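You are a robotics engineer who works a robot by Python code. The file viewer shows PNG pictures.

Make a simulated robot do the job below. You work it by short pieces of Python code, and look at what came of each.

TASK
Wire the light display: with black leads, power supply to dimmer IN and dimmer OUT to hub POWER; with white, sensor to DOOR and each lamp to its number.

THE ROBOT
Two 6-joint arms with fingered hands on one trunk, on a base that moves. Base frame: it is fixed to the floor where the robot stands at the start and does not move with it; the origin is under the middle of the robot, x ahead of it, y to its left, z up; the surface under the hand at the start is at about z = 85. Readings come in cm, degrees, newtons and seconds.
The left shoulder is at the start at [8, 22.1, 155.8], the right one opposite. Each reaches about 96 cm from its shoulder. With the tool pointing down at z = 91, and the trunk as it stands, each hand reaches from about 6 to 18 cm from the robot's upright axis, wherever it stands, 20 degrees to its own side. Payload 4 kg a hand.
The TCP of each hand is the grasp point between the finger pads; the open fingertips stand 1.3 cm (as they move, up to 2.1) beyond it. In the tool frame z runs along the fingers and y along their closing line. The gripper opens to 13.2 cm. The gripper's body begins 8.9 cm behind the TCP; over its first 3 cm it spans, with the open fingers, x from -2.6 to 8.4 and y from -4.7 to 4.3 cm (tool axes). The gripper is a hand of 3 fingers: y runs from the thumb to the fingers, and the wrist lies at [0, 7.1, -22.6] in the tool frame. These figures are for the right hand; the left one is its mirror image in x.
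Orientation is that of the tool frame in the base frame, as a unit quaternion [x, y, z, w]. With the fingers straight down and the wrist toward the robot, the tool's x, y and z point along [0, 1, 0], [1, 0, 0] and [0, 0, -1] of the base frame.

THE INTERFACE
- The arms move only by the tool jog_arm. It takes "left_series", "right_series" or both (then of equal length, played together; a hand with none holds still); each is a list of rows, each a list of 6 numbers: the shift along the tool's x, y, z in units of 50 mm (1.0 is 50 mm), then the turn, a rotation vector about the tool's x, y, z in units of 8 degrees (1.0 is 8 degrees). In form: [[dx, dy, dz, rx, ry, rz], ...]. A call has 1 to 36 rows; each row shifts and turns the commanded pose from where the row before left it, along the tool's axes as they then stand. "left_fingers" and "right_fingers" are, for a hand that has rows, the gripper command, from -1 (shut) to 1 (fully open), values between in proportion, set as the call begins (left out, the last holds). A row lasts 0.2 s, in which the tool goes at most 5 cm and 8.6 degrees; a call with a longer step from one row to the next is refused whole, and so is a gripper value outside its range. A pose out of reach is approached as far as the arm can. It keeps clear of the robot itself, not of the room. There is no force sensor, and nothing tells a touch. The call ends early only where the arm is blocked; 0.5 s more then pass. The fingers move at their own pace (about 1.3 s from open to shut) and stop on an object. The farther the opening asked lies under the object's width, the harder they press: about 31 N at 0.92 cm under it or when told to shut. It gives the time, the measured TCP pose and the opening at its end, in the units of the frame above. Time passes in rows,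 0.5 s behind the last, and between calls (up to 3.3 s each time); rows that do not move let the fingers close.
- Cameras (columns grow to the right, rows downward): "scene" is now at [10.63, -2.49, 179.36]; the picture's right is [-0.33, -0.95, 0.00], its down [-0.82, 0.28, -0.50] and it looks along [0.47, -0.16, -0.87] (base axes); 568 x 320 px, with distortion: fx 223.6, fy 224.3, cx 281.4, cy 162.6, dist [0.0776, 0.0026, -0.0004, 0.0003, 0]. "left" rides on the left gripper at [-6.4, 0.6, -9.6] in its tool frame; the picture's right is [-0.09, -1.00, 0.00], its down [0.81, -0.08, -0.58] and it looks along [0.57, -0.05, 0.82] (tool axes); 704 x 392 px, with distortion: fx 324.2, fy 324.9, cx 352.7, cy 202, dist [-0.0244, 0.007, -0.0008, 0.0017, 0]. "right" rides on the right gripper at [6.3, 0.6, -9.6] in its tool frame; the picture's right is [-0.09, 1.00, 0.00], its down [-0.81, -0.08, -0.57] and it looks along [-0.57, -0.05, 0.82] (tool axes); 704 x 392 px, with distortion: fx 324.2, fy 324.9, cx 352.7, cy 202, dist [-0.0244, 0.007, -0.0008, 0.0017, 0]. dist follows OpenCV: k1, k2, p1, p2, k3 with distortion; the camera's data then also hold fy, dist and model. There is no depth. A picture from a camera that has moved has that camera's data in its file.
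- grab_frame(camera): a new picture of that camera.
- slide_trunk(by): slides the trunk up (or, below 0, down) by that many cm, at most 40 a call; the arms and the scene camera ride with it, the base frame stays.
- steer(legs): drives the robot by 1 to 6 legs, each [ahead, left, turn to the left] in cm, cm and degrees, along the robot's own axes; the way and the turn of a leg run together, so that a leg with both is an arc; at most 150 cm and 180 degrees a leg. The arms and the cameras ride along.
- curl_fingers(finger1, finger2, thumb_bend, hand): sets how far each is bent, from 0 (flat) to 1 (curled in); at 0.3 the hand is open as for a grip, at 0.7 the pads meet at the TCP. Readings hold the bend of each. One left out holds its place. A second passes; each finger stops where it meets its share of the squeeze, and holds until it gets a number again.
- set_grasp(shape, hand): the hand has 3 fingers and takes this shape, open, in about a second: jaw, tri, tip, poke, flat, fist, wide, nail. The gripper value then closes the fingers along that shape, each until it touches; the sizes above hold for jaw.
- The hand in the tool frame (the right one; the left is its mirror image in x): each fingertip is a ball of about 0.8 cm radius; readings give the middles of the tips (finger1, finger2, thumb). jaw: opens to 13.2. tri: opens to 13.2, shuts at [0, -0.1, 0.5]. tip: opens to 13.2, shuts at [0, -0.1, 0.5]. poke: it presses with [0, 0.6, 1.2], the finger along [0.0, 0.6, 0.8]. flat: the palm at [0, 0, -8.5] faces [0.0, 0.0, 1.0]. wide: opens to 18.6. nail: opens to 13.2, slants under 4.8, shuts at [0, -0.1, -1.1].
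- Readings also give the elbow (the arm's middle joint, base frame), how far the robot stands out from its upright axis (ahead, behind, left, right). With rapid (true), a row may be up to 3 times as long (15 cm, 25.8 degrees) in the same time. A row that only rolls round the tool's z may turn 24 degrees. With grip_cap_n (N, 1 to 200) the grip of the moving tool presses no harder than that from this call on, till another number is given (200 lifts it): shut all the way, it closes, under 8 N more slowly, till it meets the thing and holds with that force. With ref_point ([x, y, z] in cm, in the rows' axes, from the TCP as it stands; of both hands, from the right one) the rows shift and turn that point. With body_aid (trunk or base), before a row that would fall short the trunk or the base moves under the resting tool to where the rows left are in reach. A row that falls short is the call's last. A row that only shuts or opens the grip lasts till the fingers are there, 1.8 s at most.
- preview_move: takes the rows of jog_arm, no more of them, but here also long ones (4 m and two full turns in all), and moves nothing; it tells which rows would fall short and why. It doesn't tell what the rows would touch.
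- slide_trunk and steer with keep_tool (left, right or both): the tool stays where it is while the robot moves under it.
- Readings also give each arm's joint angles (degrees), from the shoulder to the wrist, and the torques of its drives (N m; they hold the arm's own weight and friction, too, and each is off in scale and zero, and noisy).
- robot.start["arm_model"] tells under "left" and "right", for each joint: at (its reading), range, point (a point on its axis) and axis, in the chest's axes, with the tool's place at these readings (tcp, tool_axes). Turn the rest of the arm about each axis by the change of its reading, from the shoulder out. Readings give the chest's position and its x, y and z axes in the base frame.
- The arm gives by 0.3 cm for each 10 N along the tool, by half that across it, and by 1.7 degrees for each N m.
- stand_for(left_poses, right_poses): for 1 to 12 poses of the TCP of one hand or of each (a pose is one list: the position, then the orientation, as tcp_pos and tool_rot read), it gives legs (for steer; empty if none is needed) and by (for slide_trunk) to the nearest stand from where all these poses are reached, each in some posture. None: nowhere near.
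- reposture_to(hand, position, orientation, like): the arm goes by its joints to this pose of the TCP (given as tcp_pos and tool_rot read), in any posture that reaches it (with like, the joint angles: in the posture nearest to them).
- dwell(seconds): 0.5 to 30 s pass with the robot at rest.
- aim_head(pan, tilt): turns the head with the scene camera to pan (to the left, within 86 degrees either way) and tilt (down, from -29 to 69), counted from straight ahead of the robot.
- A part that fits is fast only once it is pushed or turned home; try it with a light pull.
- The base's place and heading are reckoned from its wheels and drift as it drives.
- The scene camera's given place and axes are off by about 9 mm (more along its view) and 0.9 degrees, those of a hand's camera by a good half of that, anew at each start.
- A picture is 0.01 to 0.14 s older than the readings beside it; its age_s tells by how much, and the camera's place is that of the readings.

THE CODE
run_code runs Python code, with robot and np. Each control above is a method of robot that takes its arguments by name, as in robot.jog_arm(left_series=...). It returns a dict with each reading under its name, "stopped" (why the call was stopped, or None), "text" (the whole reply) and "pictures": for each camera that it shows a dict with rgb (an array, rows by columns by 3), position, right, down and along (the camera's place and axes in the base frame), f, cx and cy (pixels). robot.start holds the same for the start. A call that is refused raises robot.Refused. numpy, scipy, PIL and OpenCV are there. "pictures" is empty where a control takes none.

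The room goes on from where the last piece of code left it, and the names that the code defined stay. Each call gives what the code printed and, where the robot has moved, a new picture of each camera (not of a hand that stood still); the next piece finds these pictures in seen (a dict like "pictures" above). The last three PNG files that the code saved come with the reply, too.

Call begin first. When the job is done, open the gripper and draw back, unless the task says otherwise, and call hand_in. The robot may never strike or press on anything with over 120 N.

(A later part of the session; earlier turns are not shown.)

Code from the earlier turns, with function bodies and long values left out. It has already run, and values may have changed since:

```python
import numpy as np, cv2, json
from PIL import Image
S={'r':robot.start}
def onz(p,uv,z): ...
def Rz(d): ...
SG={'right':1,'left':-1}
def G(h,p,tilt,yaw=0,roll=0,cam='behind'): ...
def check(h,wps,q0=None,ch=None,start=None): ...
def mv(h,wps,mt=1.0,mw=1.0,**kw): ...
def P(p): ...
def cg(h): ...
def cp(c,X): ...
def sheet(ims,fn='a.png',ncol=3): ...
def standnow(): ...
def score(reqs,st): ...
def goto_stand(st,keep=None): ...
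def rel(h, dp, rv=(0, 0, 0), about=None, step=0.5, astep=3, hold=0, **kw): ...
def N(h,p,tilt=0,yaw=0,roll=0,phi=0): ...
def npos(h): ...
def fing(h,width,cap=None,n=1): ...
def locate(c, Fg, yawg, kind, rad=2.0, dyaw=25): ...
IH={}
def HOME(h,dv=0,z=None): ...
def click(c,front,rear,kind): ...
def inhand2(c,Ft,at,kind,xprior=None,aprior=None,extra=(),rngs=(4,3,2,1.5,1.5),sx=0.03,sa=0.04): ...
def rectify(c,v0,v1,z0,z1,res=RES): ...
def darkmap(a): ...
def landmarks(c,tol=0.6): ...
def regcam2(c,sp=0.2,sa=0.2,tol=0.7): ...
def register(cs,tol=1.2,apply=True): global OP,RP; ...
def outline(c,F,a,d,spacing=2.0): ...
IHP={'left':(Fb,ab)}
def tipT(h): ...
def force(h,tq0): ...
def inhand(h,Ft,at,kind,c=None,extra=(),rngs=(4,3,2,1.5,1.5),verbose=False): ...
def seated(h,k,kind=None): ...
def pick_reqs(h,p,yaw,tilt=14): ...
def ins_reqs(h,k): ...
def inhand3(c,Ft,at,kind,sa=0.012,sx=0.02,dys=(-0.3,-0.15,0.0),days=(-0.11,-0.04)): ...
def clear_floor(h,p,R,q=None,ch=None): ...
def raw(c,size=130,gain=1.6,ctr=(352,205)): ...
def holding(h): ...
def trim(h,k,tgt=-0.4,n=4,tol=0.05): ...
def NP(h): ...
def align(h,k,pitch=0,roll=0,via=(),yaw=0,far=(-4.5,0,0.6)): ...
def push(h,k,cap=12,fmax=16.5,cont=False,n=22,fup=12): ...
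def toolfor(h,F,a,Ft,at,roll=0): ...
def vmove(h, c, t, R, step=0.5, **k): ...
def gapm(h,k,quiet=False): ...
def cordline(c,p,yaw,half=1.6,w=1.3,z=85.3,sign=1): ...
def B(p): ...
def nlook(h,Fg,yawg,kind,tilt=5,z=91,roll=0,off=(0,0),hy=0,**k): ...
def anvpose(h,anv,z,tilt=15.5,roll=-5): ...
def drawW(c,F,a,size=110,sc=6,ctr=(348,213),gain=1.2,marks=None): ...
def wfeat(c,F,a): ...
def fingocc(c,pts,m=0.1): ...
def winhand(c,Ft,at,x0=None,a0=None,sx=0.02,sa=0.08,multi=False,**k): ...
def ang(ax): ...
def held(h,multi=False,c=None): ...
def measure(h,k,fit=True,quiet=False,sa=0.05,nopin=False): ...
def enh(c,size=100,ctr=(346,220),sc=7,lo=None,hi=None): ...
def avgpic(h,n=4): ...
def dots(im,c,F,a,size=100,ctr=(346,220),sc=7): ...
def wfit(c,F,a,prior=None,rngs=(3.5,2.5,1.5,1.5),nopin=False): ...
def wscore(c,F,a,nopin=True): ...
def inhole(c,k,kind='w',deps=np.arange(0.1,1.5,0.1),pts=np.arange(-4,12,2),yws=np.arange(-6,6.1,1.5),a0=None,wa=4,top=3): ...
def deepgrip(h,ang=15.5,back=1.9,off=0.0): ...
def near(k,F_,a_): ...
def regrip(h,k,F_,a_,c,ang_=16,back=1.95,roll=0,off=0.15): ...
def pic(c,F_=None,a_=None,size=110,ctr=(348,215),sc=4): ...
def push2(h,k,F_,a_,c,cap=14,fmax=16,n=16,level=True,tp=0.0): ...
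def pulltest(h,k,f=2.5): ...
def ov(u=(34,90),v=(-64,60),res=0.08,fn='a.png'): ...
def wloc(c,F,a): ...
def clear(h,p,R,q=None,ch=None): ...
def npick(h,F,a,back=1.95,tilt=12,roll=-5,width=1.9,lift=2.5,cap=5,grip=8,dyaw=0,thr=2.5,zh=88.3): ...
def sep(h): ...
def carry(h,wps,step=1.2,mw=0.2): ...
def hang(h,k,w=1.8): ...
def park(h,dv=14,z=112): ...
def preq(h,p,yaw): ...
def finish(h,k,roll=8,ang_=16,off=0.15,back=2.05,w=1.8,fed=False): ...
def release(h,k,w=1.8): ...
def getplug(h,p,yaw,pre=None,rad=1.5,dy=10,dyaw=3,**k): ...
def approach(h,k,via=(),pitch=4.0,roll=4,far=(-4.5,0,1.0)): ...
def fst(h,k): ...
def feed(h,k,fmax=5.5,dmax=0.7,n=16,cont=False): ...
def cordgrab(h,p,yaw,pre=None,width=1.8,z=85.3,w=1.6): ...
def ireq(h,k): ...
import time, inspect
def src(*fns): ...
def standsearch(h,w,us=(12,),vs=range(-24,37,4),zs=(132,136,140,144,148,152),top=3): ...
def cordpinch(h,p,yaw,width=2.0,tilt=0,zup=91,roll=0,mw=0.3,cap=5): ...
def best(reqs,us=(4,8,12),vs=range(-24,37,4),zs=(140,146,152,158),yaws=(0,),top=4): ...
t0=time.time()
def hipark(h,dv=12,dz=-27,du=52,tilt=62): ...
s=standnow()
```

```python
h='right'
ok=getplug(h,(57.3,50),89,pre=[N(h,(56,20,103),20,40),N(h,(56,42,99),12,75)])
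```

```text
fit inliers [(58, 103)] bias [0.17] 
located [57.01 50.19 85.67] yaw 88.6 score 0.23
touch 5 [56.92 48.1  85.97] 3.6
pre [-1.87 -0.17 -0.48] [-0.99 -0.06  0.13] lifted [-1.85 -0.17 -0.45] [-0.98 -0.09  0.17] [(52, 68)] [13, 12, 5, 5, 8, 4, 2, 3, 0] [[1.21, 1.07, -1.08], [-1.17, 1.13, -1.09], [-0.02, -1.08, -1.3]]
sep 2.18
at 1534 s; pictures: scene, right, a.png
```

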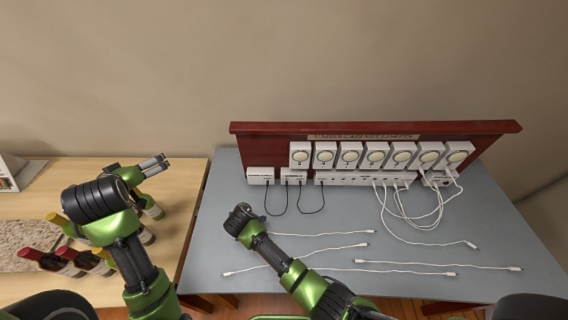

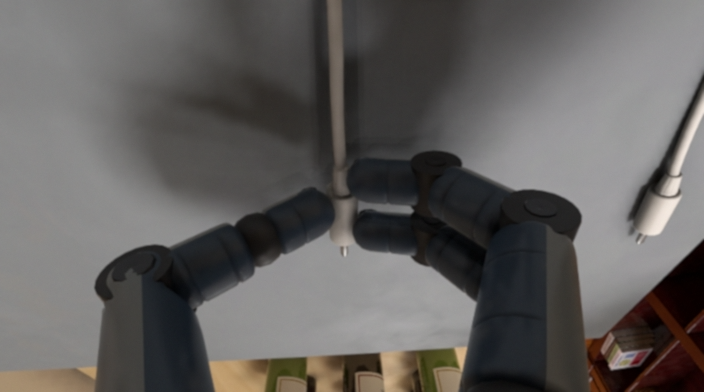

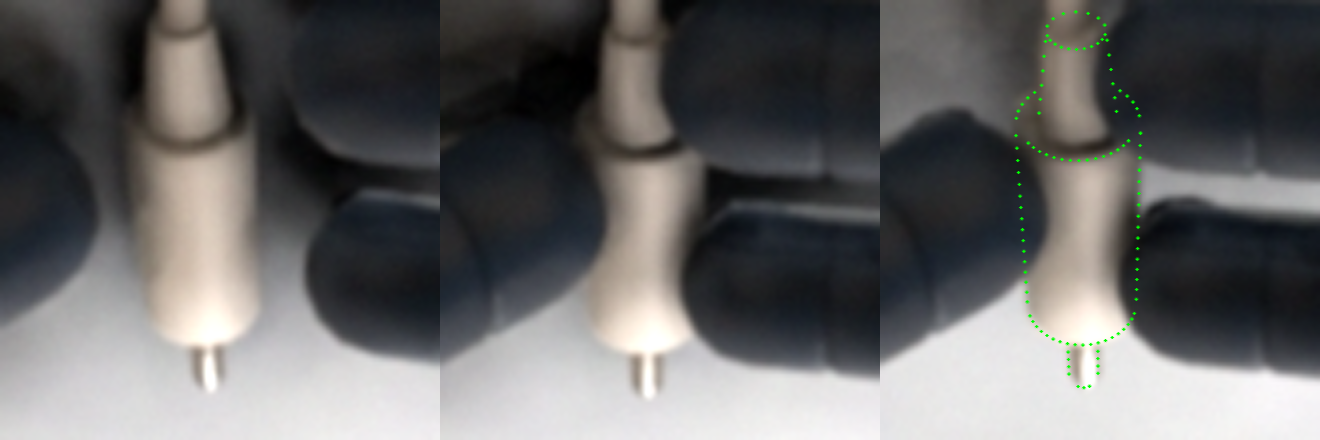

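```python
k='H4'
ok=approach(h,k,via=[N(h,(61,43,92),10,55),N(h,(64,34,94),12,15),N(h,(65,20,94),12,-20),N(h,(66,4,93),12,-15)],pitch=4,roll=4); print(ok)
```

```text
Traceback (most recent call last):
  File "code274", line 2, in <module>
    ok=approach(h,k,via=[N(h,(61,43,92),10,55),N(h,(64,34,94),12,15),N(h,(65,20,94),12,-20),N(h,(66,4,93),12,-15)],pitch=4,roll=4); print(ok)
  File "code221", line 2, in approach
    carry(h,list(via)+[plugpose(h,PH[k]+far,roll,0,pitch),plugpose(h,PH[k]+[-1.8,0,0.3],roll,0,pitch)])
    ~~~~~^^^^^^^^^^^^^^^^^^^^^^^^^^^^^^^^^^^^^^^^^^^^^^^^^^^^^^^^^^^^^^^^^^^^^^^^^^^^^^^^^^^^^^^^^^^^^^
  File "code209", line 3, in carry
    if c['margin']<1 or c['err']>0.1 or c['jump']>35 or c['table']<0.5 or c['wall']<mw: raise RuntimeError('path check failed %s'%c)
                                                                                        ^^^^^^^^^^^^^^^^^^^^^^^^^^^^^^^^^^^^^^^^^^^^
RuntimeError: path check failed {'margin': -0.5, 'jump': 8.3, 'err': 0.0, 'minq6': 63, 'table': 2.58, 'wall': 2.7, 'q': array([  5.8,  16.6,   0. ,  74.3, -42.9, -73. , -90.1])}
at 1534 s; pictures: none, as the robot has not moved
```

```python
via=[N(h,(61,43,92),10,60),N(h,(64,34,94),12,30),N(h,(65,20,94),12,0),N(h,(66,4,93),12,-5)]
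print(check(h,via))
ok=approach(h,k,via=via,pitch=4,roll=4); print(ok)
```

```text
{'margin': 11.4, 'jump': 4.9, 'err': 0.0, 'minq6': 64, 'table': 2.72, 'wall': 8.83, 'q': array([ -1.4,   7.7,   0. ,  92.3, -41. , -92.6, -84.1])}
sep [2.15, 2.15, 2.15, 2.15, 2.15, 2.15]
tip-hole [-1.68  0.16  0.16] yaw 1.6 pitch 3.0 Ft [-1.84 -0.13 -0.38] [-0.98 -0.06  0.18] [(43, 60)] [6, 15, 9, 2, 8, 0, 0, 3, 0] lm 11 rms 0.23
tip-hole [-0.71 -0.03  0.52] yaw -0.2 pitch 3.7 Ft [-1.83 -0.14 -0.36] [-0.98 -0.06  0.19] [(48, 66)] [6, 15, 9, 3, 3, 4, 1, 2, 5] lm 7 rms 0.11
clear 1.88 5
True
at 1551 s; pictures: scene, right, b.png
```

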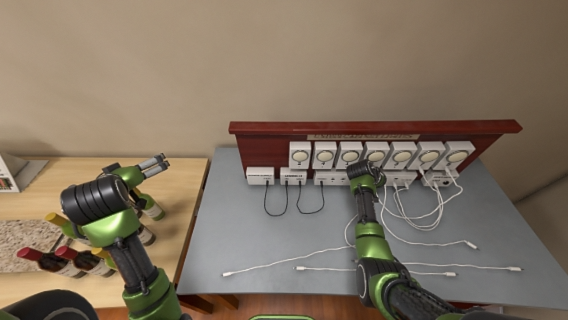

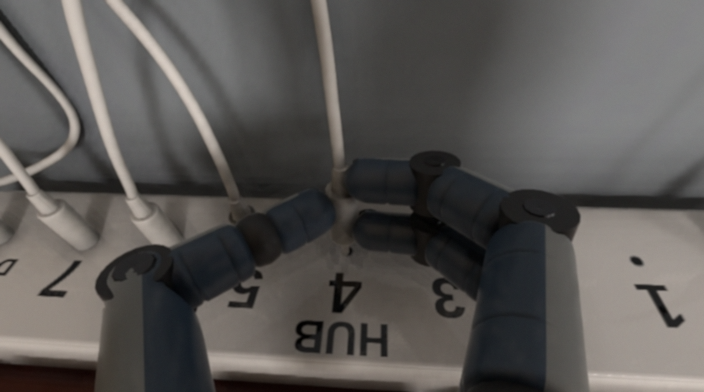

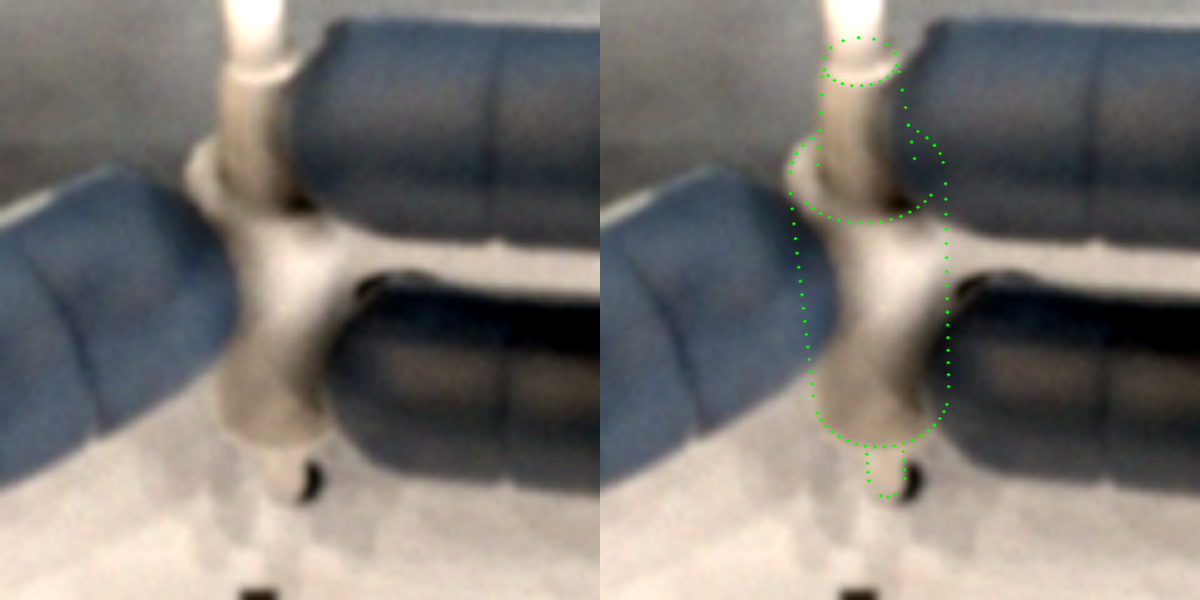

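```python
ok=finish(h,'H4')
```

```text
e [-0.19 -0.    0.04] F [0. 0. 0.] yaw -0.2 pitch 3.7 clear 1.35 lm 7 sep 2.15
e [-0.01  0.01  0.05] F [-1.4  0.3  0.5] yaw -0.2 pitch 3.6 clear 1.17 lm 6 sep 2.15
e [0.14 0.02 0.05] F [-2.2  0.2  0.1] yaw -0.2 pitch 3.6 clear 1.01 lm 6 sep 2.15
e [0.26 0.02 0.06] F [-3.7  0.1 -0.2] yaw -0.2 pitch 3.6 clear 0.89 lm 6 sep 2.19
e [ 0.36  0.03 -0.04] F [-6.6  0.3 -0.4] yaw -0.1 pitch 3.4 clear 0.77 lm 5 sep 2.13
e [ 0.37  0.04 -0.04] F [-6.8  0.5 -0.6] yaw -0.1 pitch 3.5 clear 0.76 lm 5 sep 2.13
e [0.39 0.05 0.01] F [-4.8 -0.3 -1.9] yaw -0.1 pitch 3.5 clear 0.74 lm 5 sep 2.19
e [0.66 0.04 0.14] F [-3.3 -0.5 -1. ] yaw -0.1 pitch 3.6 clear 0.48 lm 5 sep 2.12
inhole gap 0.65 yaw -0.5 pitch 4.5 [(79, 97)] [10, 16, 11, 9, 23, 0, 0, 5, 5] Ft [-1.99 -0.21 -0.17] [-0.98 -0.07  0.18] lm 5
inhole gap 0.70 yaw -0.2 pitch 4.8 [(58, 92)] [12, 11, 1, 9, 18, 0, 0, 3, 4] Ft [-1.89 -0.12 -0.33] [-0.96 -0.08  0.27] lm 7
inhole gap 0.66 yaw -0.2 pitch 5.5 [(66, 90)] [14, 15, 4, 10, 15, 0, 0, 4, 4] Ft [-2.02 -0.05 -0.51] [-0.96 -0.09  0.26] lm 7
inhole gap 0.66 yaw 0.1 pitch 1.8 [(40, 75)] [3, 13, 11, 5, 4, 0, 0, 2, 2] Ft [-2.02 -0.09 -0.56] [-0.94 -0.08  0.32] lm 7
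[[1.21, 0.95, -1.05], [-1.19, 1.2, -1.11], [-0.03, -1.11, -1.28]]
gap 0.64 off [0.02 0.  ] yaw 0.1 pitch 0.8 F [0. 0. 0.] clear 0.90 lm 7
gap 0.52 off [ 0.03 -0.03] yaw 0.1 pitch 0.8 F [-1.5 -0.2 -0.4] clear 0.78 lm 6
gap 0.43 off [ 0.02 -0.07] yaw 0.1 pitch 0.7 F [-2.3 -0.8 -1.3] clear 0.68 lm 6
gap 0.26 off [-0.03 -0.04] yaw 0.2 pitch 0.7 F [-6.8  1.1 -0.3] clear 0.52 lm 4
gap -0.11 off [-0.02 -0.02] yaw 0.2 pitch 0.7 F [-4.7  0.  -1.3] clear 0.15 lm 4
gap -0.16 off [-0.03 -0.05] yaw 0.2 pitch 0.7 F [-6.3  0.  -0.9] clear 0.10 lm 4
gap -0.20 off [-0.04 -0.06] yaw 0.2 pitch 0.6 F [-9.6 -0.1 -0.7] clear 0.06 lm 4
gap -0.24 off [-0.06 -0.09] yaw 0.1 pitch 0.6 F [-13.7   0.1  -0.6] clear 0.02 lm 4
inhole gap -0.09 yaw -1.0 pitch 1.1 [(48, 73)] [6, 12, 11, 7, 9, 0, 0, 1, 2] Ft [-1.91 -0.06 -0.71] [-0.94 -0.1   0.31] lm 4
HOME
pull: gap -0.08 F [ 5.6 -1.1 -3.5]
inhole gap -0.09 yaw -0.7 pitch 0.8 [(56, 87)] [12, 13, 4, 3, 16, 0, 0, 4, 4] Ft [-1.77 -0.11 -0.43] [-0.94 -0.09  0.32] lm 4
inhole gap -0.08 yaw -0.9 pitch 0.9 [(59, 91)] [14, 13, 2, 5, 15, 0, 0, 4, 6] Ft [-1.9  -0.06  1.93] [-0.94 -0.09  0.32] lm 8
DONE H4
at 1576 s; pictures: scene, right, a.png
```

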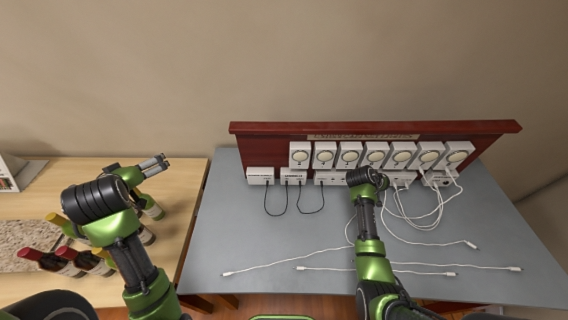

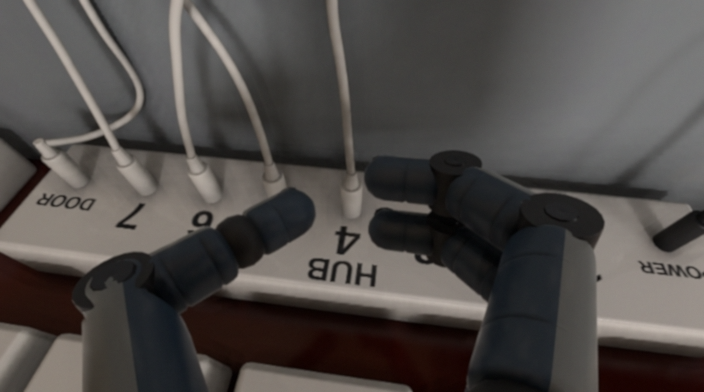

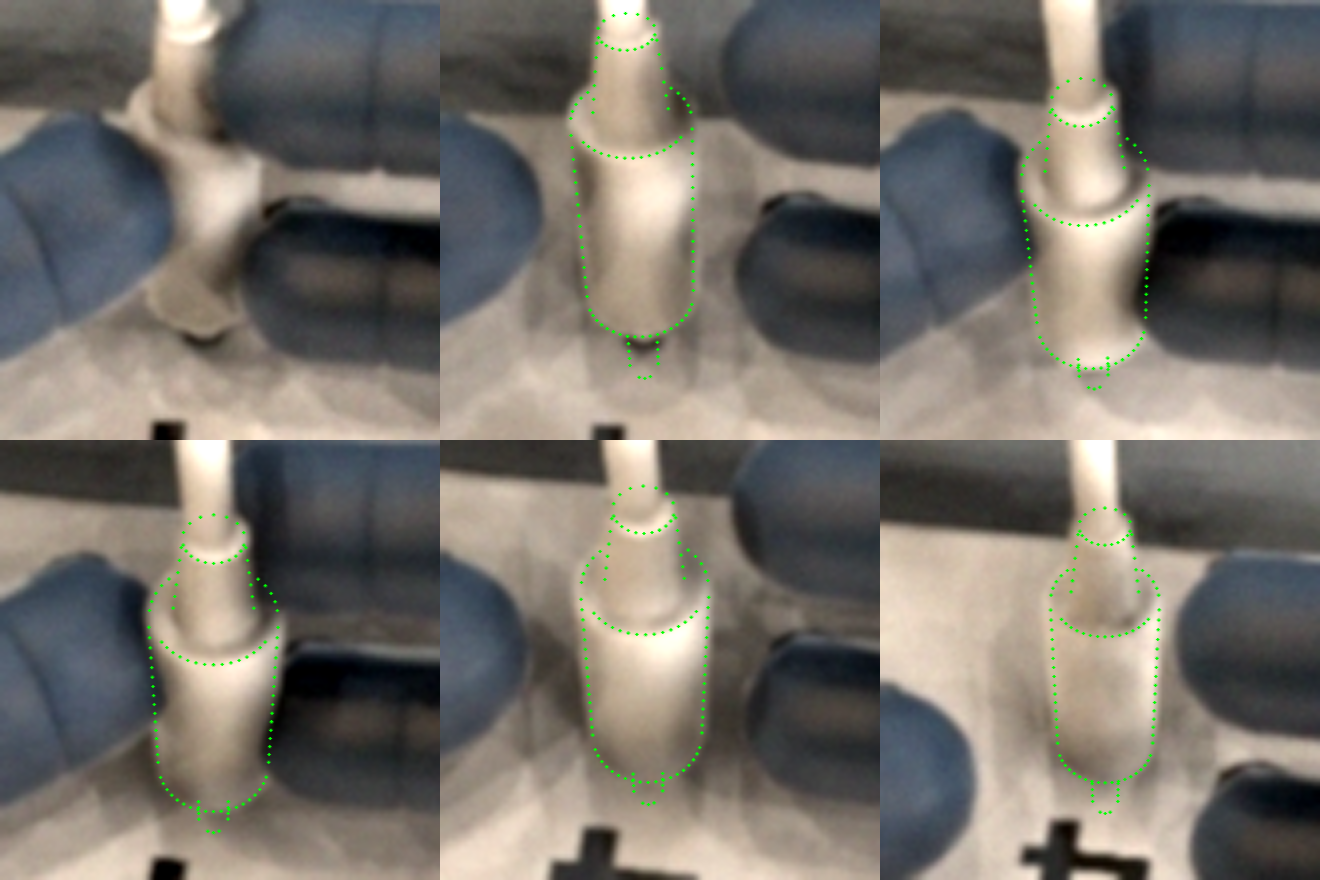

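```python
rel(h,(-6,0,7),step=2.5); park(h,dv=26,z=112); goto_stand((11.5,8,150,0)); register([cg('right')],tol=1.5); ov(u=(34,84),v=(-50,56),res=0.06)
```

```text
stand [ 11.37   7.78 150.    -0.24] [52.9, 29.0, 44.5, 58.8]
register n [13] d [0.16 0.28 0.04 0.07] rms 0.07
at 1582 s; pictures: scene, right, left, a.png
```

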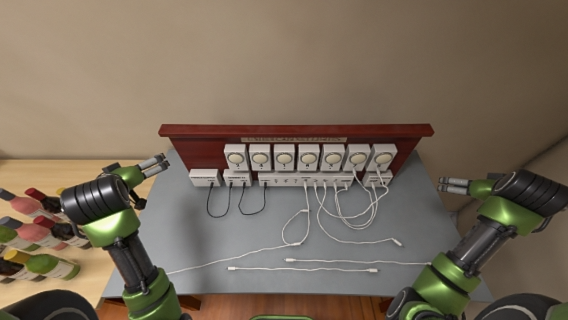

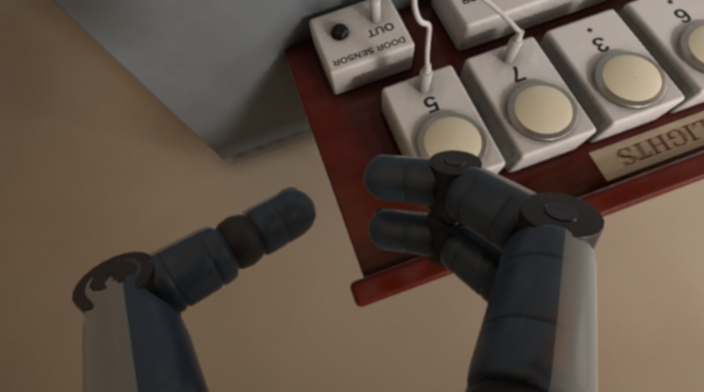

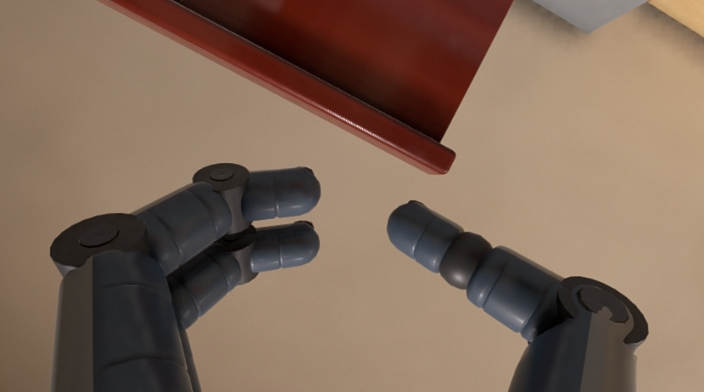

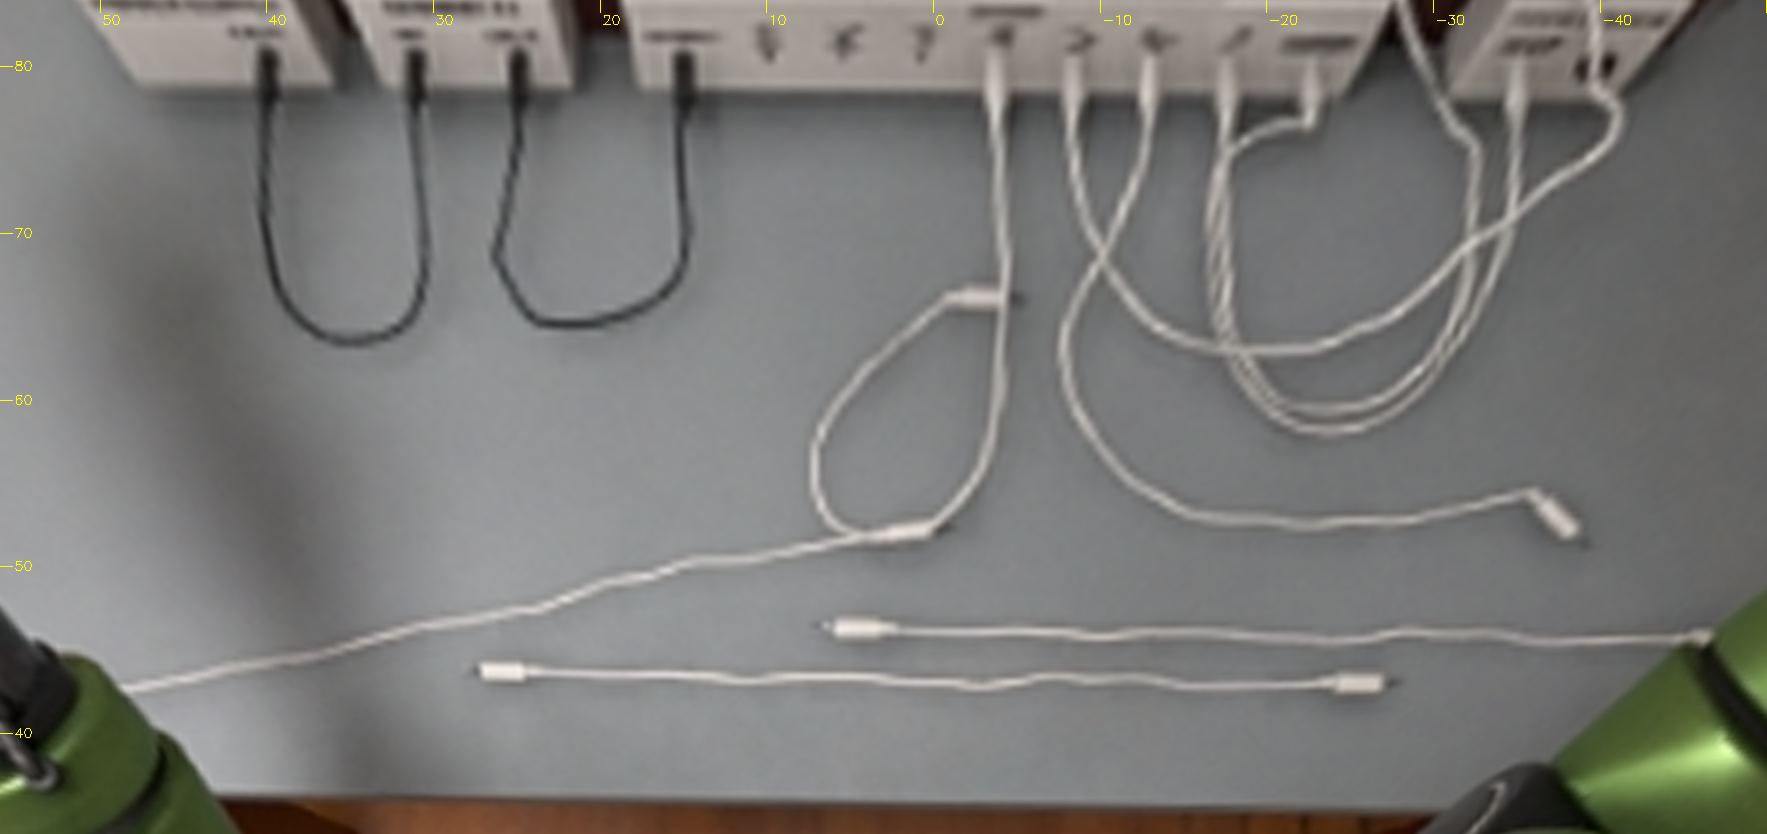

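```python
h='left'
print(score(preq(h,(63,5),-80),standnow()),score(ireq(h,'L4'),standnow()), best(preq(h,(63,5),-80)+ireq(h,'L4'),us=(11.4,),vs=(-4,0,4,8),zs=(146,150,154)))
q,yw=cordgrab(h,(63,2.9),-52,pre=[N(h,(56,30,108),30,-20),N(h,(60,8,99),10,-45)],width=1.6)
```

```text
42.52834101540398 11.529146155430126 [(24, (11.4, -4, 154, 0)), (21, (11.4, 0, 154, 0)), (19, (11.4, -4, 150, 0)), (18, (11.4, 4, 154, 0))]
cord at [63.33  3.16 85.3 ] yaw -47.3 res 0.03 contrast 49
touch 3 [63.59  3.28 85.9 ] 2.9
0.01 [[-1.2, 0.48, -0.99], [1.2, 0.49, -0.98], [0.01, -0.69, -1.22]]
at 1594 s; pictures: scene, left
```

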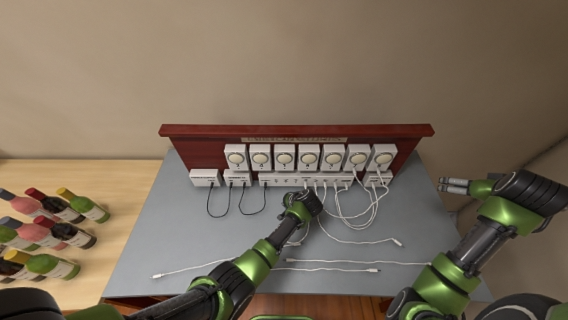

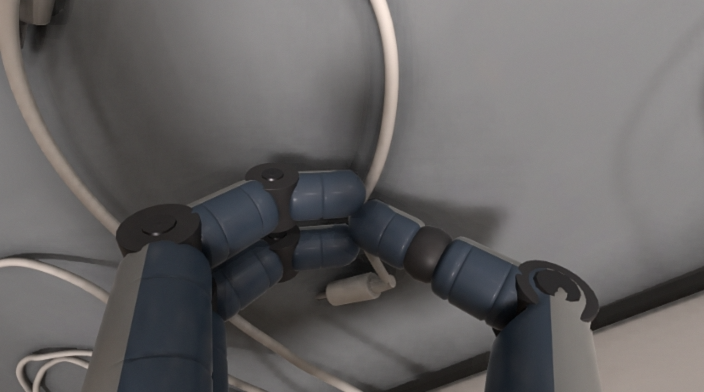

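```python
mv(h,[N(h,(60,8,86.9),2,-47),N(h,(57.5,12,86.8),2,-47)],step=1.0,mt=0.3,quiet=True); rel(h,(0,0,-0.4)); fing(h,1.7,cap=30); rel(h,(0,0,6),step=2)
mv(h,[N(h,(60,8,93),7,-55)],quiet=True,fing=-1+2.3/6.6); c=cg(h)
F,a=locate(c,(62.3,5),-60,'w',rad=2.5,dyaw=30); print(S['fit'])
sheet([pic(c,F,a,ctr=tuple(cp(c,F-a)[0].astype(int)),size=90,sc=5)],'b.png',1)
```

```text
fit inliers [(11, 102)] bias [-0.02] 
located [63.52  7.52 85.67] yaw -83.8 score 0.08
[(11, 102)]
at 1601 s; pictures: scene, left, b.png
```

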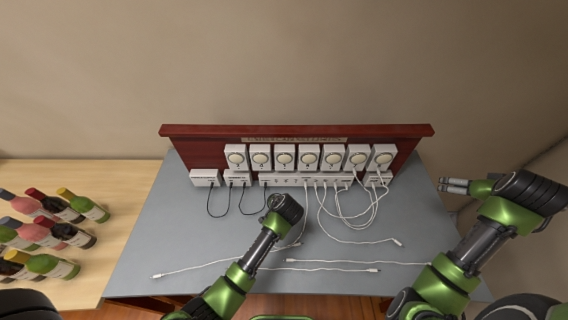

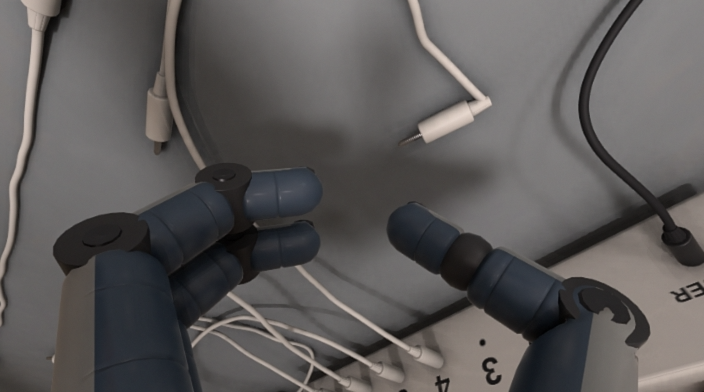

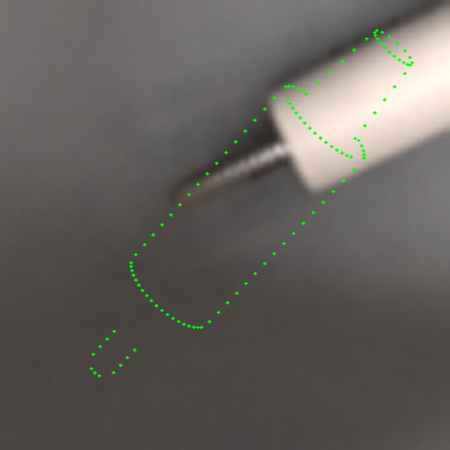

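```python
F,a=click(c,(423,133),(470,110),'w'); print(S['fit'])
for px in [(487,102),(455,70),(424,40),(414,5)]: print(P(onz(c,px,85.4)[0]))
sheet([pic(c,F,a,ctr=tuple(cp(c,F-2*a)[0].astype(int)),size=130,sc=5)],'b.png',1)
```

```text
fit inliers [(83, 117)] bias [-0.12] 
located [63.17  9.66 85.67] yaw -108.5 score 0.24
[(83, 117)]
[64.48 12.88 85.4 ]
[62.   12.85 85.4 ]
[59.91 12.8  85.4 ]
[58.57 13.45 85.4 ]
at 1601 s; pictures: b.png
```

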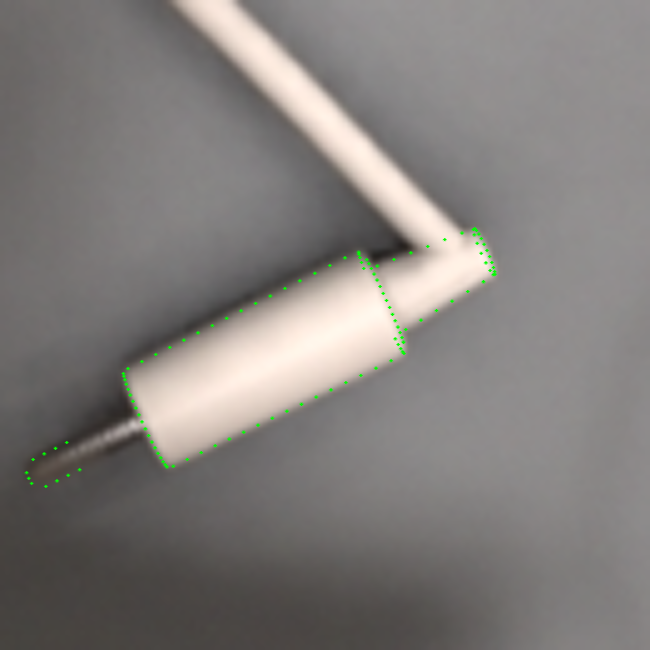

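```python
def relay(h,p,yaw,L=4.0,hz=95.5,via=()):
    # the cord is pinched; lift, then lay the plug out along yaw with the pinch ending at p
    d=Rz(yaw)[:2,0]; p=np.array(p,float); n=npos(h); fing(h,0,cap=10)
    rel(h,(0,0,hz-n[2]),step=1.2)
    mv(h,list(via)+[N(h,(*(p+d*3.5),hz),6,yaw),N(h,(*(p+d*3.2),90.5),5,yaw),N(h,(*p,87),3,yaw)],step=1.0,mt=0.4,quiet=True); S['laid']=cg(h)
    rel(h,(0,0,-0.6)); fing(h,1.8,cap=30); rel(h,(0,0,6),step=2)
    g=p+d*(L+1.5); mv(h,[N(h,(*g,92.5),7,yaw)],quiet=True,fing=-1+2.3/6.6,mw=0.5); return cg(h)
q,yw=cordgrab(h,(60.9,12.8),0,width=1.5)
c=relay(h,(57,12.5),-40); Image.fromarray(S['laid']['rgb']).save('b.png')
```

```text
cord at [60.9  13.08 85.3 ] yaw -3.1 res 0.22 contrast 61
touch 6 [60.83 13.2  85.87] 4.5
0.02 [[-1.21, 0.36, -1.0], [1.26, 0.32, -1.04], [-0.05, -0.64, -1.24]]
at 1621 s; pictures: scene, left, b.png
```

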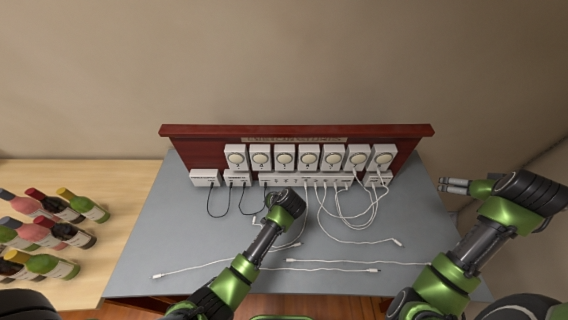

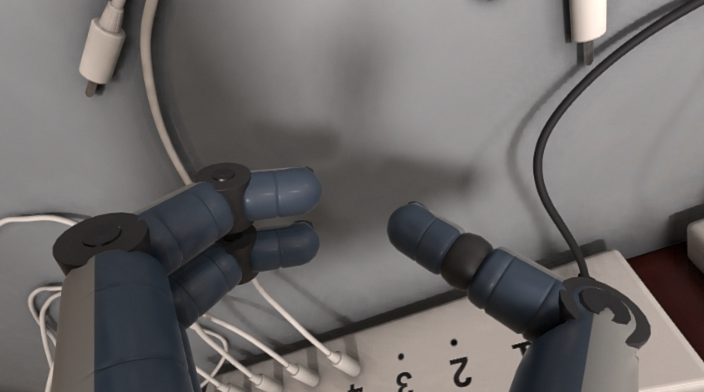

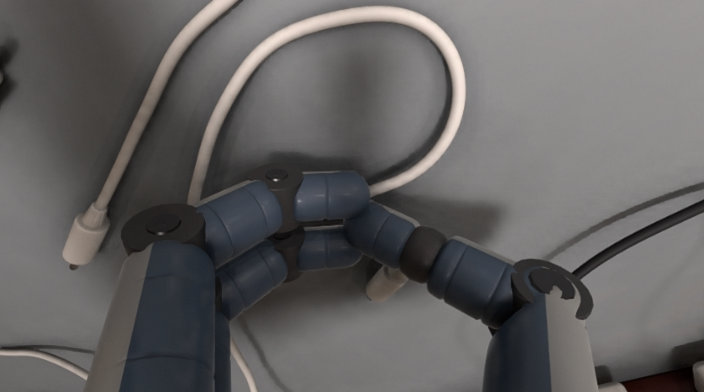

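```python
print(P(onz(c,(588,38),85.67)[0]),P(onz(c,(588,3),85.67)[0]))
mv(h,[N(h,(59,18,94),7,-55)],quiet=True); c=cg(h)
```

```text
[63.74 19.24 85.67] [62.35 19.48 85.67]
at 1623 s; pictures: scene, left
```

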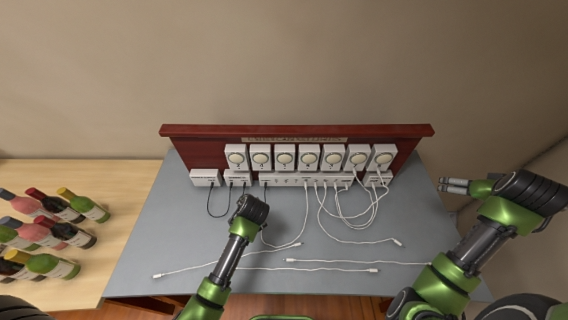

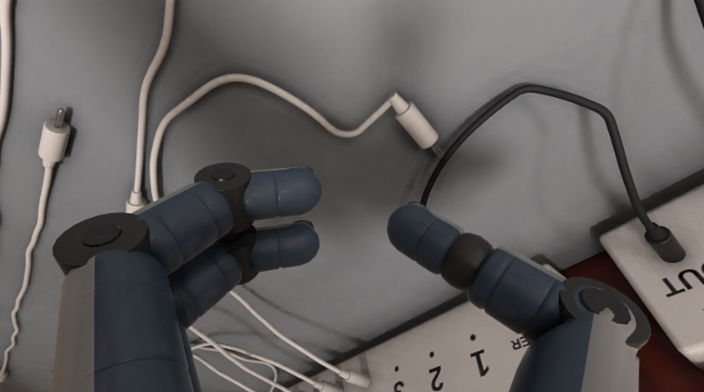

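```python
F,a=click(c,(428,141),(404,110),'w'); print(S['fit'])
rel(h,(-3,3,10),step=2.5); mv(h,[N(h,(58,34,110),35,-20)],quiet=True); hipark('left')
h='right'; print(best(preq(h,(61.8,19.5),-7)+ireq(h,'L4'),us=(8,11.5),vs=(28,32,36),zs=(146,150,154,158)))
```

```text
fit inliers [(73, 93)] bias [0.26] 
located [63.5  19.31 85.67] yaw -8.6 score 0.25
[(73, 93)]
[(25, (8, 36, 158, 0)), (22, (11.5, 36, 158, 0)), (22, (8, 32, 158, 0)), (20, (11.5, 32, 158, 0))]
at 1628 s; pictures: scene, left
```

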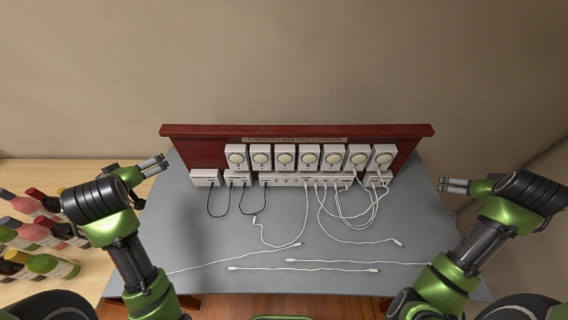

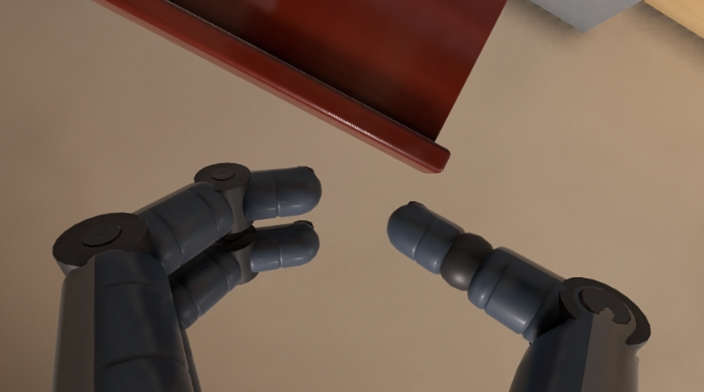

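```python
goto_stand((11.5,33,155,0)); park(h,dv=8,z=112); register([cg('right')],tol=1.5)
print(score(preq(h,(61.8,19.5),-7)+ireq(h,'L4'),standnow()))
ok=getplug(h,(63.5,19.3),-8.6,pre=[N(h,(57,16,101),14,0)])
```

```text
stand [ 11.25  32.79 155.09  -0.14] [52.9, 29.0, 44.7, 58.8]
register n [32] d [-0.21 -0.14 -0.03  0.17] rms 0.11
16.133993918652124
fit inliers [(83, 102)] bias [0.52] 
located [63.56 19.28 85.67] yaw -8.7 score 0.24
touch 8 [61.67 19.71 86.03] 6.0
pre [-1.77 -0.2  -0.51] [-0.99 -0.05  0.12] lifted [-1.75 -0.17 -0.46] [-0.99 -0.06  0.14] [(54, 73)] [7, 14, 11, 5, 4, 3, 0, 7, 3] [[1.22, 1.11, -1.1], [-1.18, 1.02, -1.11], [0.02, -1.14, -1.28]]
sep 2.21
at 1648 s; pictures: scene, right, left, a.png
```

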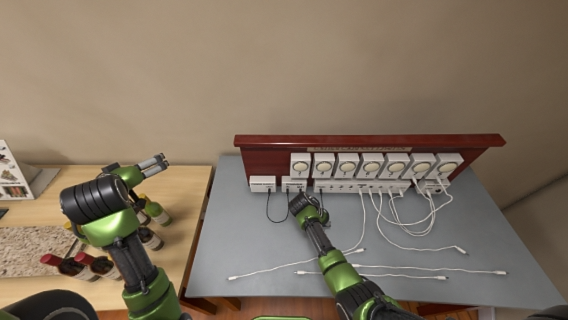

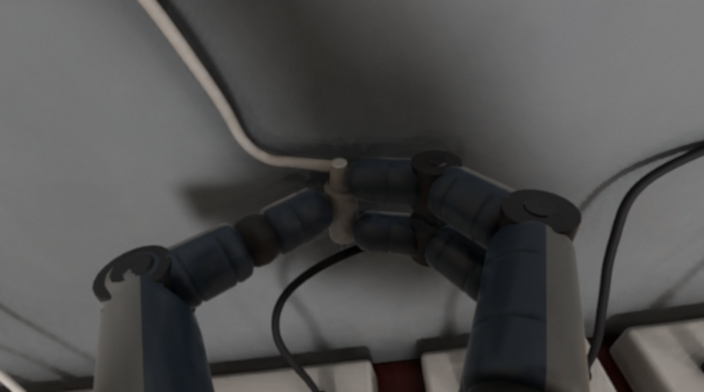

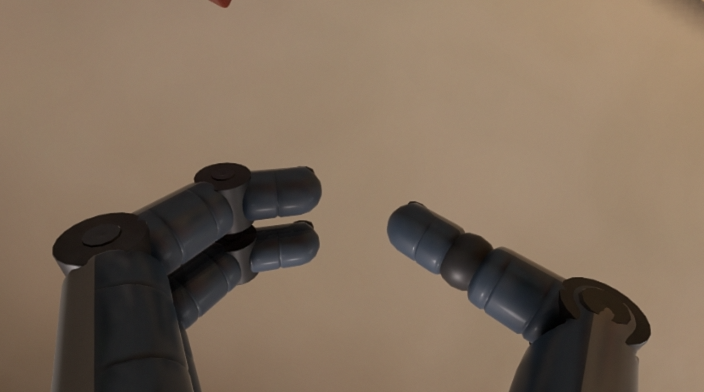

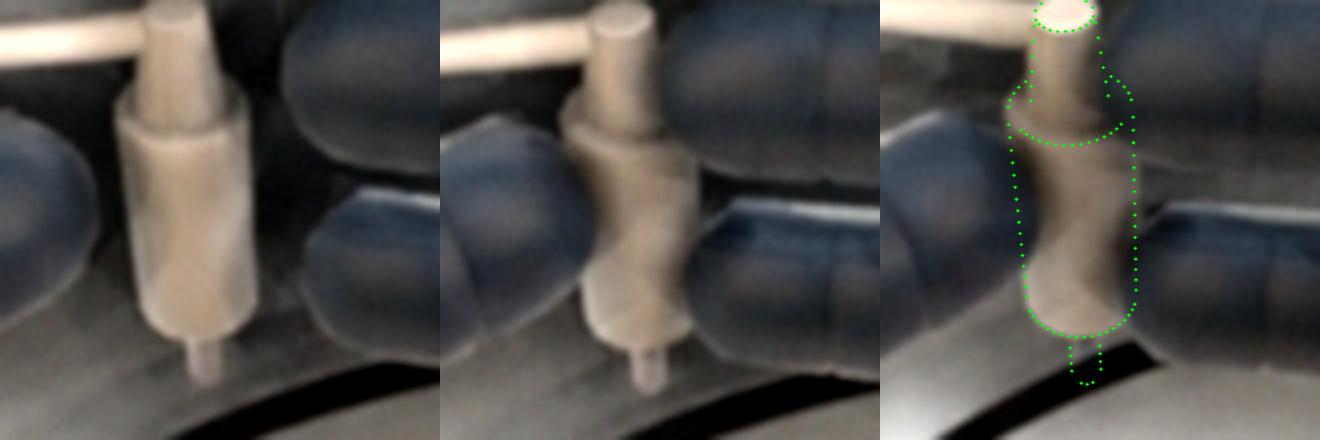

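```python
rel(h,(-3.5,0.3,0),step=0.6); c=cg(h); Ft,at,_=IH[h]; Ft,at,Fw,aw=winhand(c,Ft,at,x0=IHP[h][0],a0=IHP[h][1],multi=True); print(Ft,at,S['fit'],S['grp'],sep(h)); IH[h]=(Ft,at,'w')
sheet([pic(c),pic(c,Fw,aw)],'a.png',2)
```

```text
[-1.75 -0.17 -0.46] [-0.99 -0.06  0.14] [(55, 78)] [6, 11, 11, 6, 5, 5, 0, 7, 4] 2.205
at 1649 s; pictures: scene, right, a.png
```

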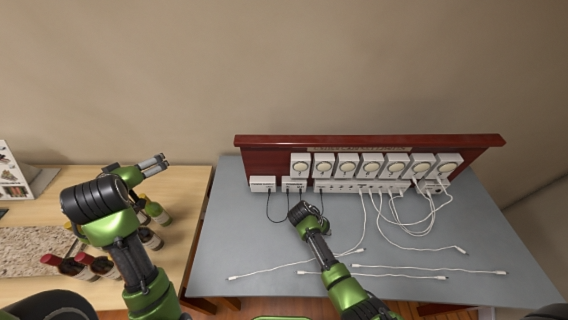

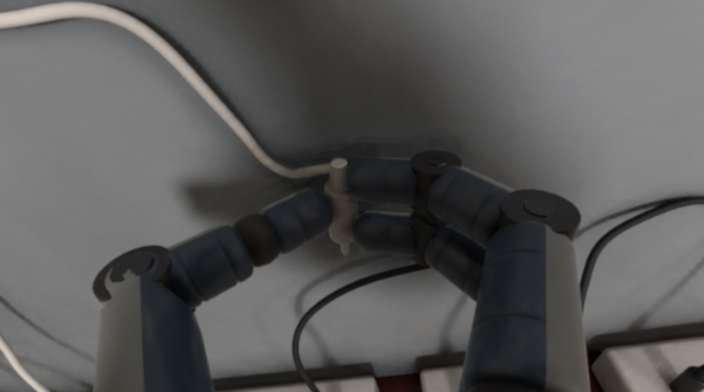

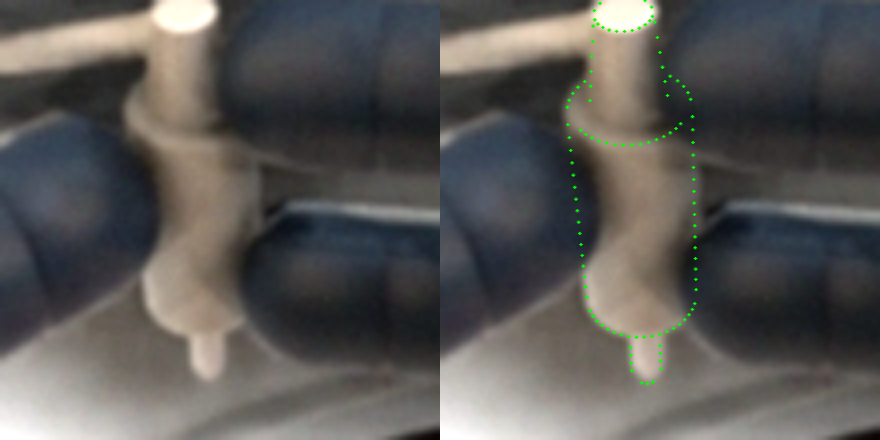

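```python
k='L4'
ok=approach(h,k,via=[N(h,(58,17,93),10,0),N(h,(61,14,100),12,4),N(h,(67,15.5,102),13,4)],pitch=5.5,roll=0); print(ok)
```

```text
sep [2.17, 2.17, 2.17, 2.17, 2.17]
tip-hole [-1.88 -0.06  0.27] yaw 0.5 pitch 2.8 Ft [-1.72 -0.18 -0.32] [-0.98 -0.06  0.19] [(42, 60)] [6, 13, 11, 0, 6, 0, 0, 1, 5] lm 26 rms 0.11
tip-hole [-0.78 -0.1   0.41] yaw 0.1 pitch 5.5 Ft [-1.73 -0.16 -0.34] [-0.98 -0.05  0.19] [(51, 69)] [5, 13, 11, 0, 8, 4, 3, 2, 5] lm 25 rms 0.20
clear 1.56 5
True
at 1658 s; pictures: scene, right, b.png
```

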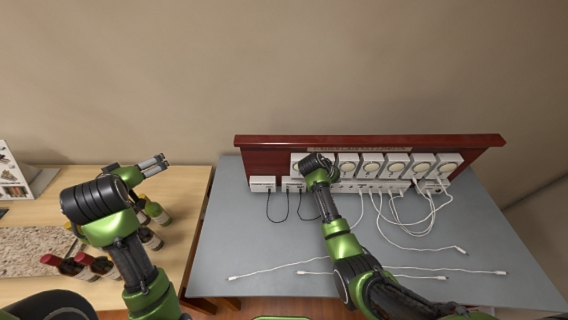

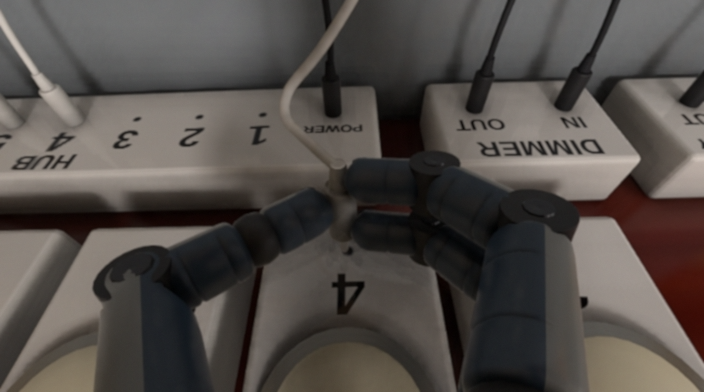

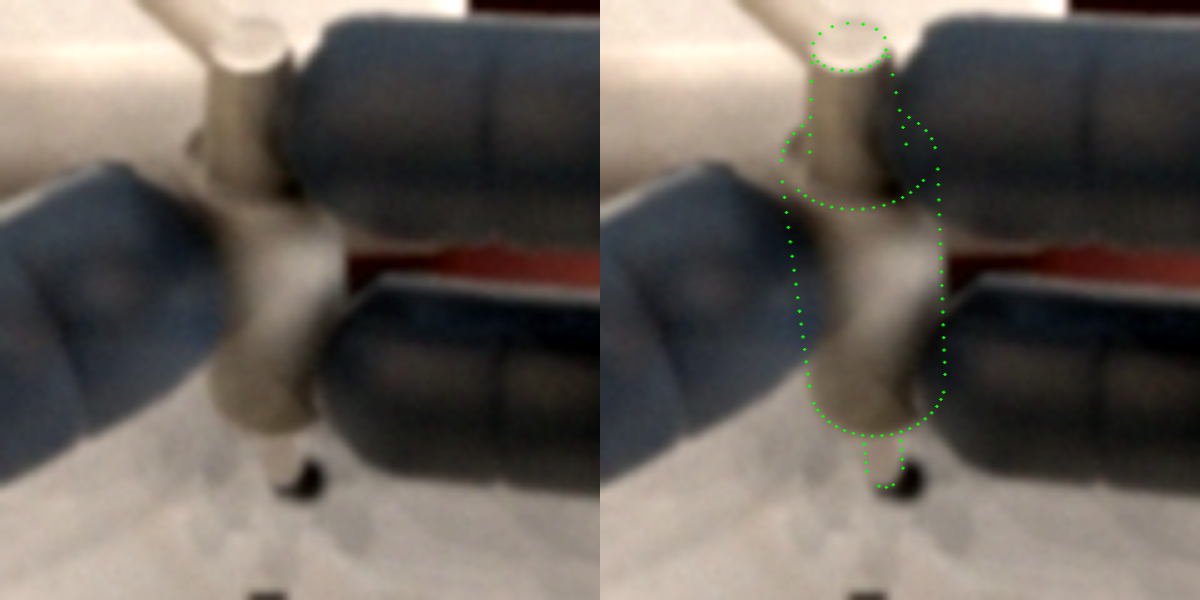

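```python
ok=finish(h,'L4',roll=2,ang_=18)
```

```text
e [-0.17 -0.07  0.05] F [0. 0. 0.] yaw 0.1 pitch 5.6 clear 0.88 lm 24 sep 2.14
e [0.1  0.03 0.02] F [ 0.9 -0.3 -1.4] yaw 0.1 pitch 5.5 clear 0.59 lm 23 sep 2.17
e [ 0.24 -0.03  0.03] F [-0.6  0.5 -1.1] yaw 0.2 pitch 5.5 clear 0.48 lm 23 sep 2.14
e [ 0.3  -0.01 -0.05] F [-3.6 -0.2 -0.4] yaw 0.1 pitch 5.4 clear 0.38 lm 23 sep 2.09
e [ 0.35 -0.01 -0.04] F [-5.7  1.  -0.7] yaw 0.2 pitch 5.4 clear 0.33 lm 23 sep 2.09
e [ 0.36 -0.01 -0.03] F [-5.3  0.6 -1.1] yaw 0.2 pitch 5.4 clear 0.33 lm 23 sep 2.09
e [ 0.38 -0.02  0.05] F [-3.7  0.8 -1.5] yaw 0.2 pitch 5.5 clear 0.36 lm 23 sep 2.09
e [ 0.46 -0.02  0.06] F [-7.1  1.8 -0.6] yaw 0.2 pitch 5.4 clear 0.30 lm 23 sep 2.09
e [ 0.71 -0.03  0.19] F [-3.4  0.8 -0.6] yaw 0.2 pitch 5.3 clear 0.37 lm 24 sep 2.05
inhole gap 0.67 yaw 0.0 pitch 3.1 [(47, 93)] [0, 8, 11, 1, 17, 0, 0, 6, 4] Ft [-1.75 -0.15 -0.24] [-0.97 -0.05  0.23] lm 24
inhole gap 0.66 yaw 0.5 pitch 3.2 [(65, 94)] [8, 16, 11, 6, 17, 0, 0, 6, 1] Ft [-1.96 -0.13 -0.34] [-0.95 -0.08  0.31] lm 23
inhole gap 0.64 yaw -0.2 pitch 1.9 [(44, 66)] [8, 9, 11, 7, 4, 0, 0, 4, 1] Ft [-1.96 -0.12 -0.38] [-0.94 -0.09  0.33] lm 23
[[1.2, 1.13, -1.08], [-1.24, 1.15, -1.08], [-0.06, -1.11, -1.2]]
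gap 0.58 off [-0.06  0.01] yaw -0.2 pitch 0.9 F [0. 0. 0.] clear 0.67 lm 23
gap 0.45 off [-0.03 -0.07] yaw -0.2 pitch 0.8 F [-2.2 -0.6  0.2] clear 0.52 lm 23
gap 0.34 off [-0.01 -0.08] yaw -0.3 pitch 0.8 F [-4.9 -0.7 -0. ] clear 0.41 lm 23
gap 0.27 off [-0.01 -0.1 ] yaw -0.3 pitch 0.7 F [-6.1 -0.8  0.7] clear 0.33 lm 24
gap -0.16 off [-0.04 -0.08] yaw -0.2 pitch 0.8 F [-3.  -1.2 -1.6] clear 0.07 lm 23
gap -0.19 off [-0.04 -0.06] yaw -0.2 pitch 0.7 F [-8.8 -0.6 -0.7] clear 0.04 lm 23
gap -0.21 off [-0.04 -0.05] yaw -0.2 pitch 0.7 F [-11.2  -0.7  -1.2] clear 0.02 lm 23
inhole gap 0.15 yaw -1.0 pitch -2.0 [(52, 66)] [10, 1, 11, 7, 12, 0, 0, 6, 5] Ft [-1.65 -0.06 -0.56] [-0.92 -0.1   0.37] lm 23
HOME
pull: gap -0.11 F [ 4.  -2.  -2.1]
inhole gap 0.00 yaw -0.6 pitch -0.2 [(54, 92)] [6, 13, 10, 7, 13, 0, 0, 4, 1] Ft [-1.62 -0.11 -0.49] [-0.93 -0.1   0.35] lm 22
inhole gap -0.06 yaw -0.6 pitch 0.7 [(74, 96)] [12, 15, 8, 7, 20, 0, 0, 6, 6] Ft [-1.58 -0.11  1.81] [-0.94 -0.1   0.33] lm 25
DONE L4
at 1681 s; pictures: scene, right, a.png
```

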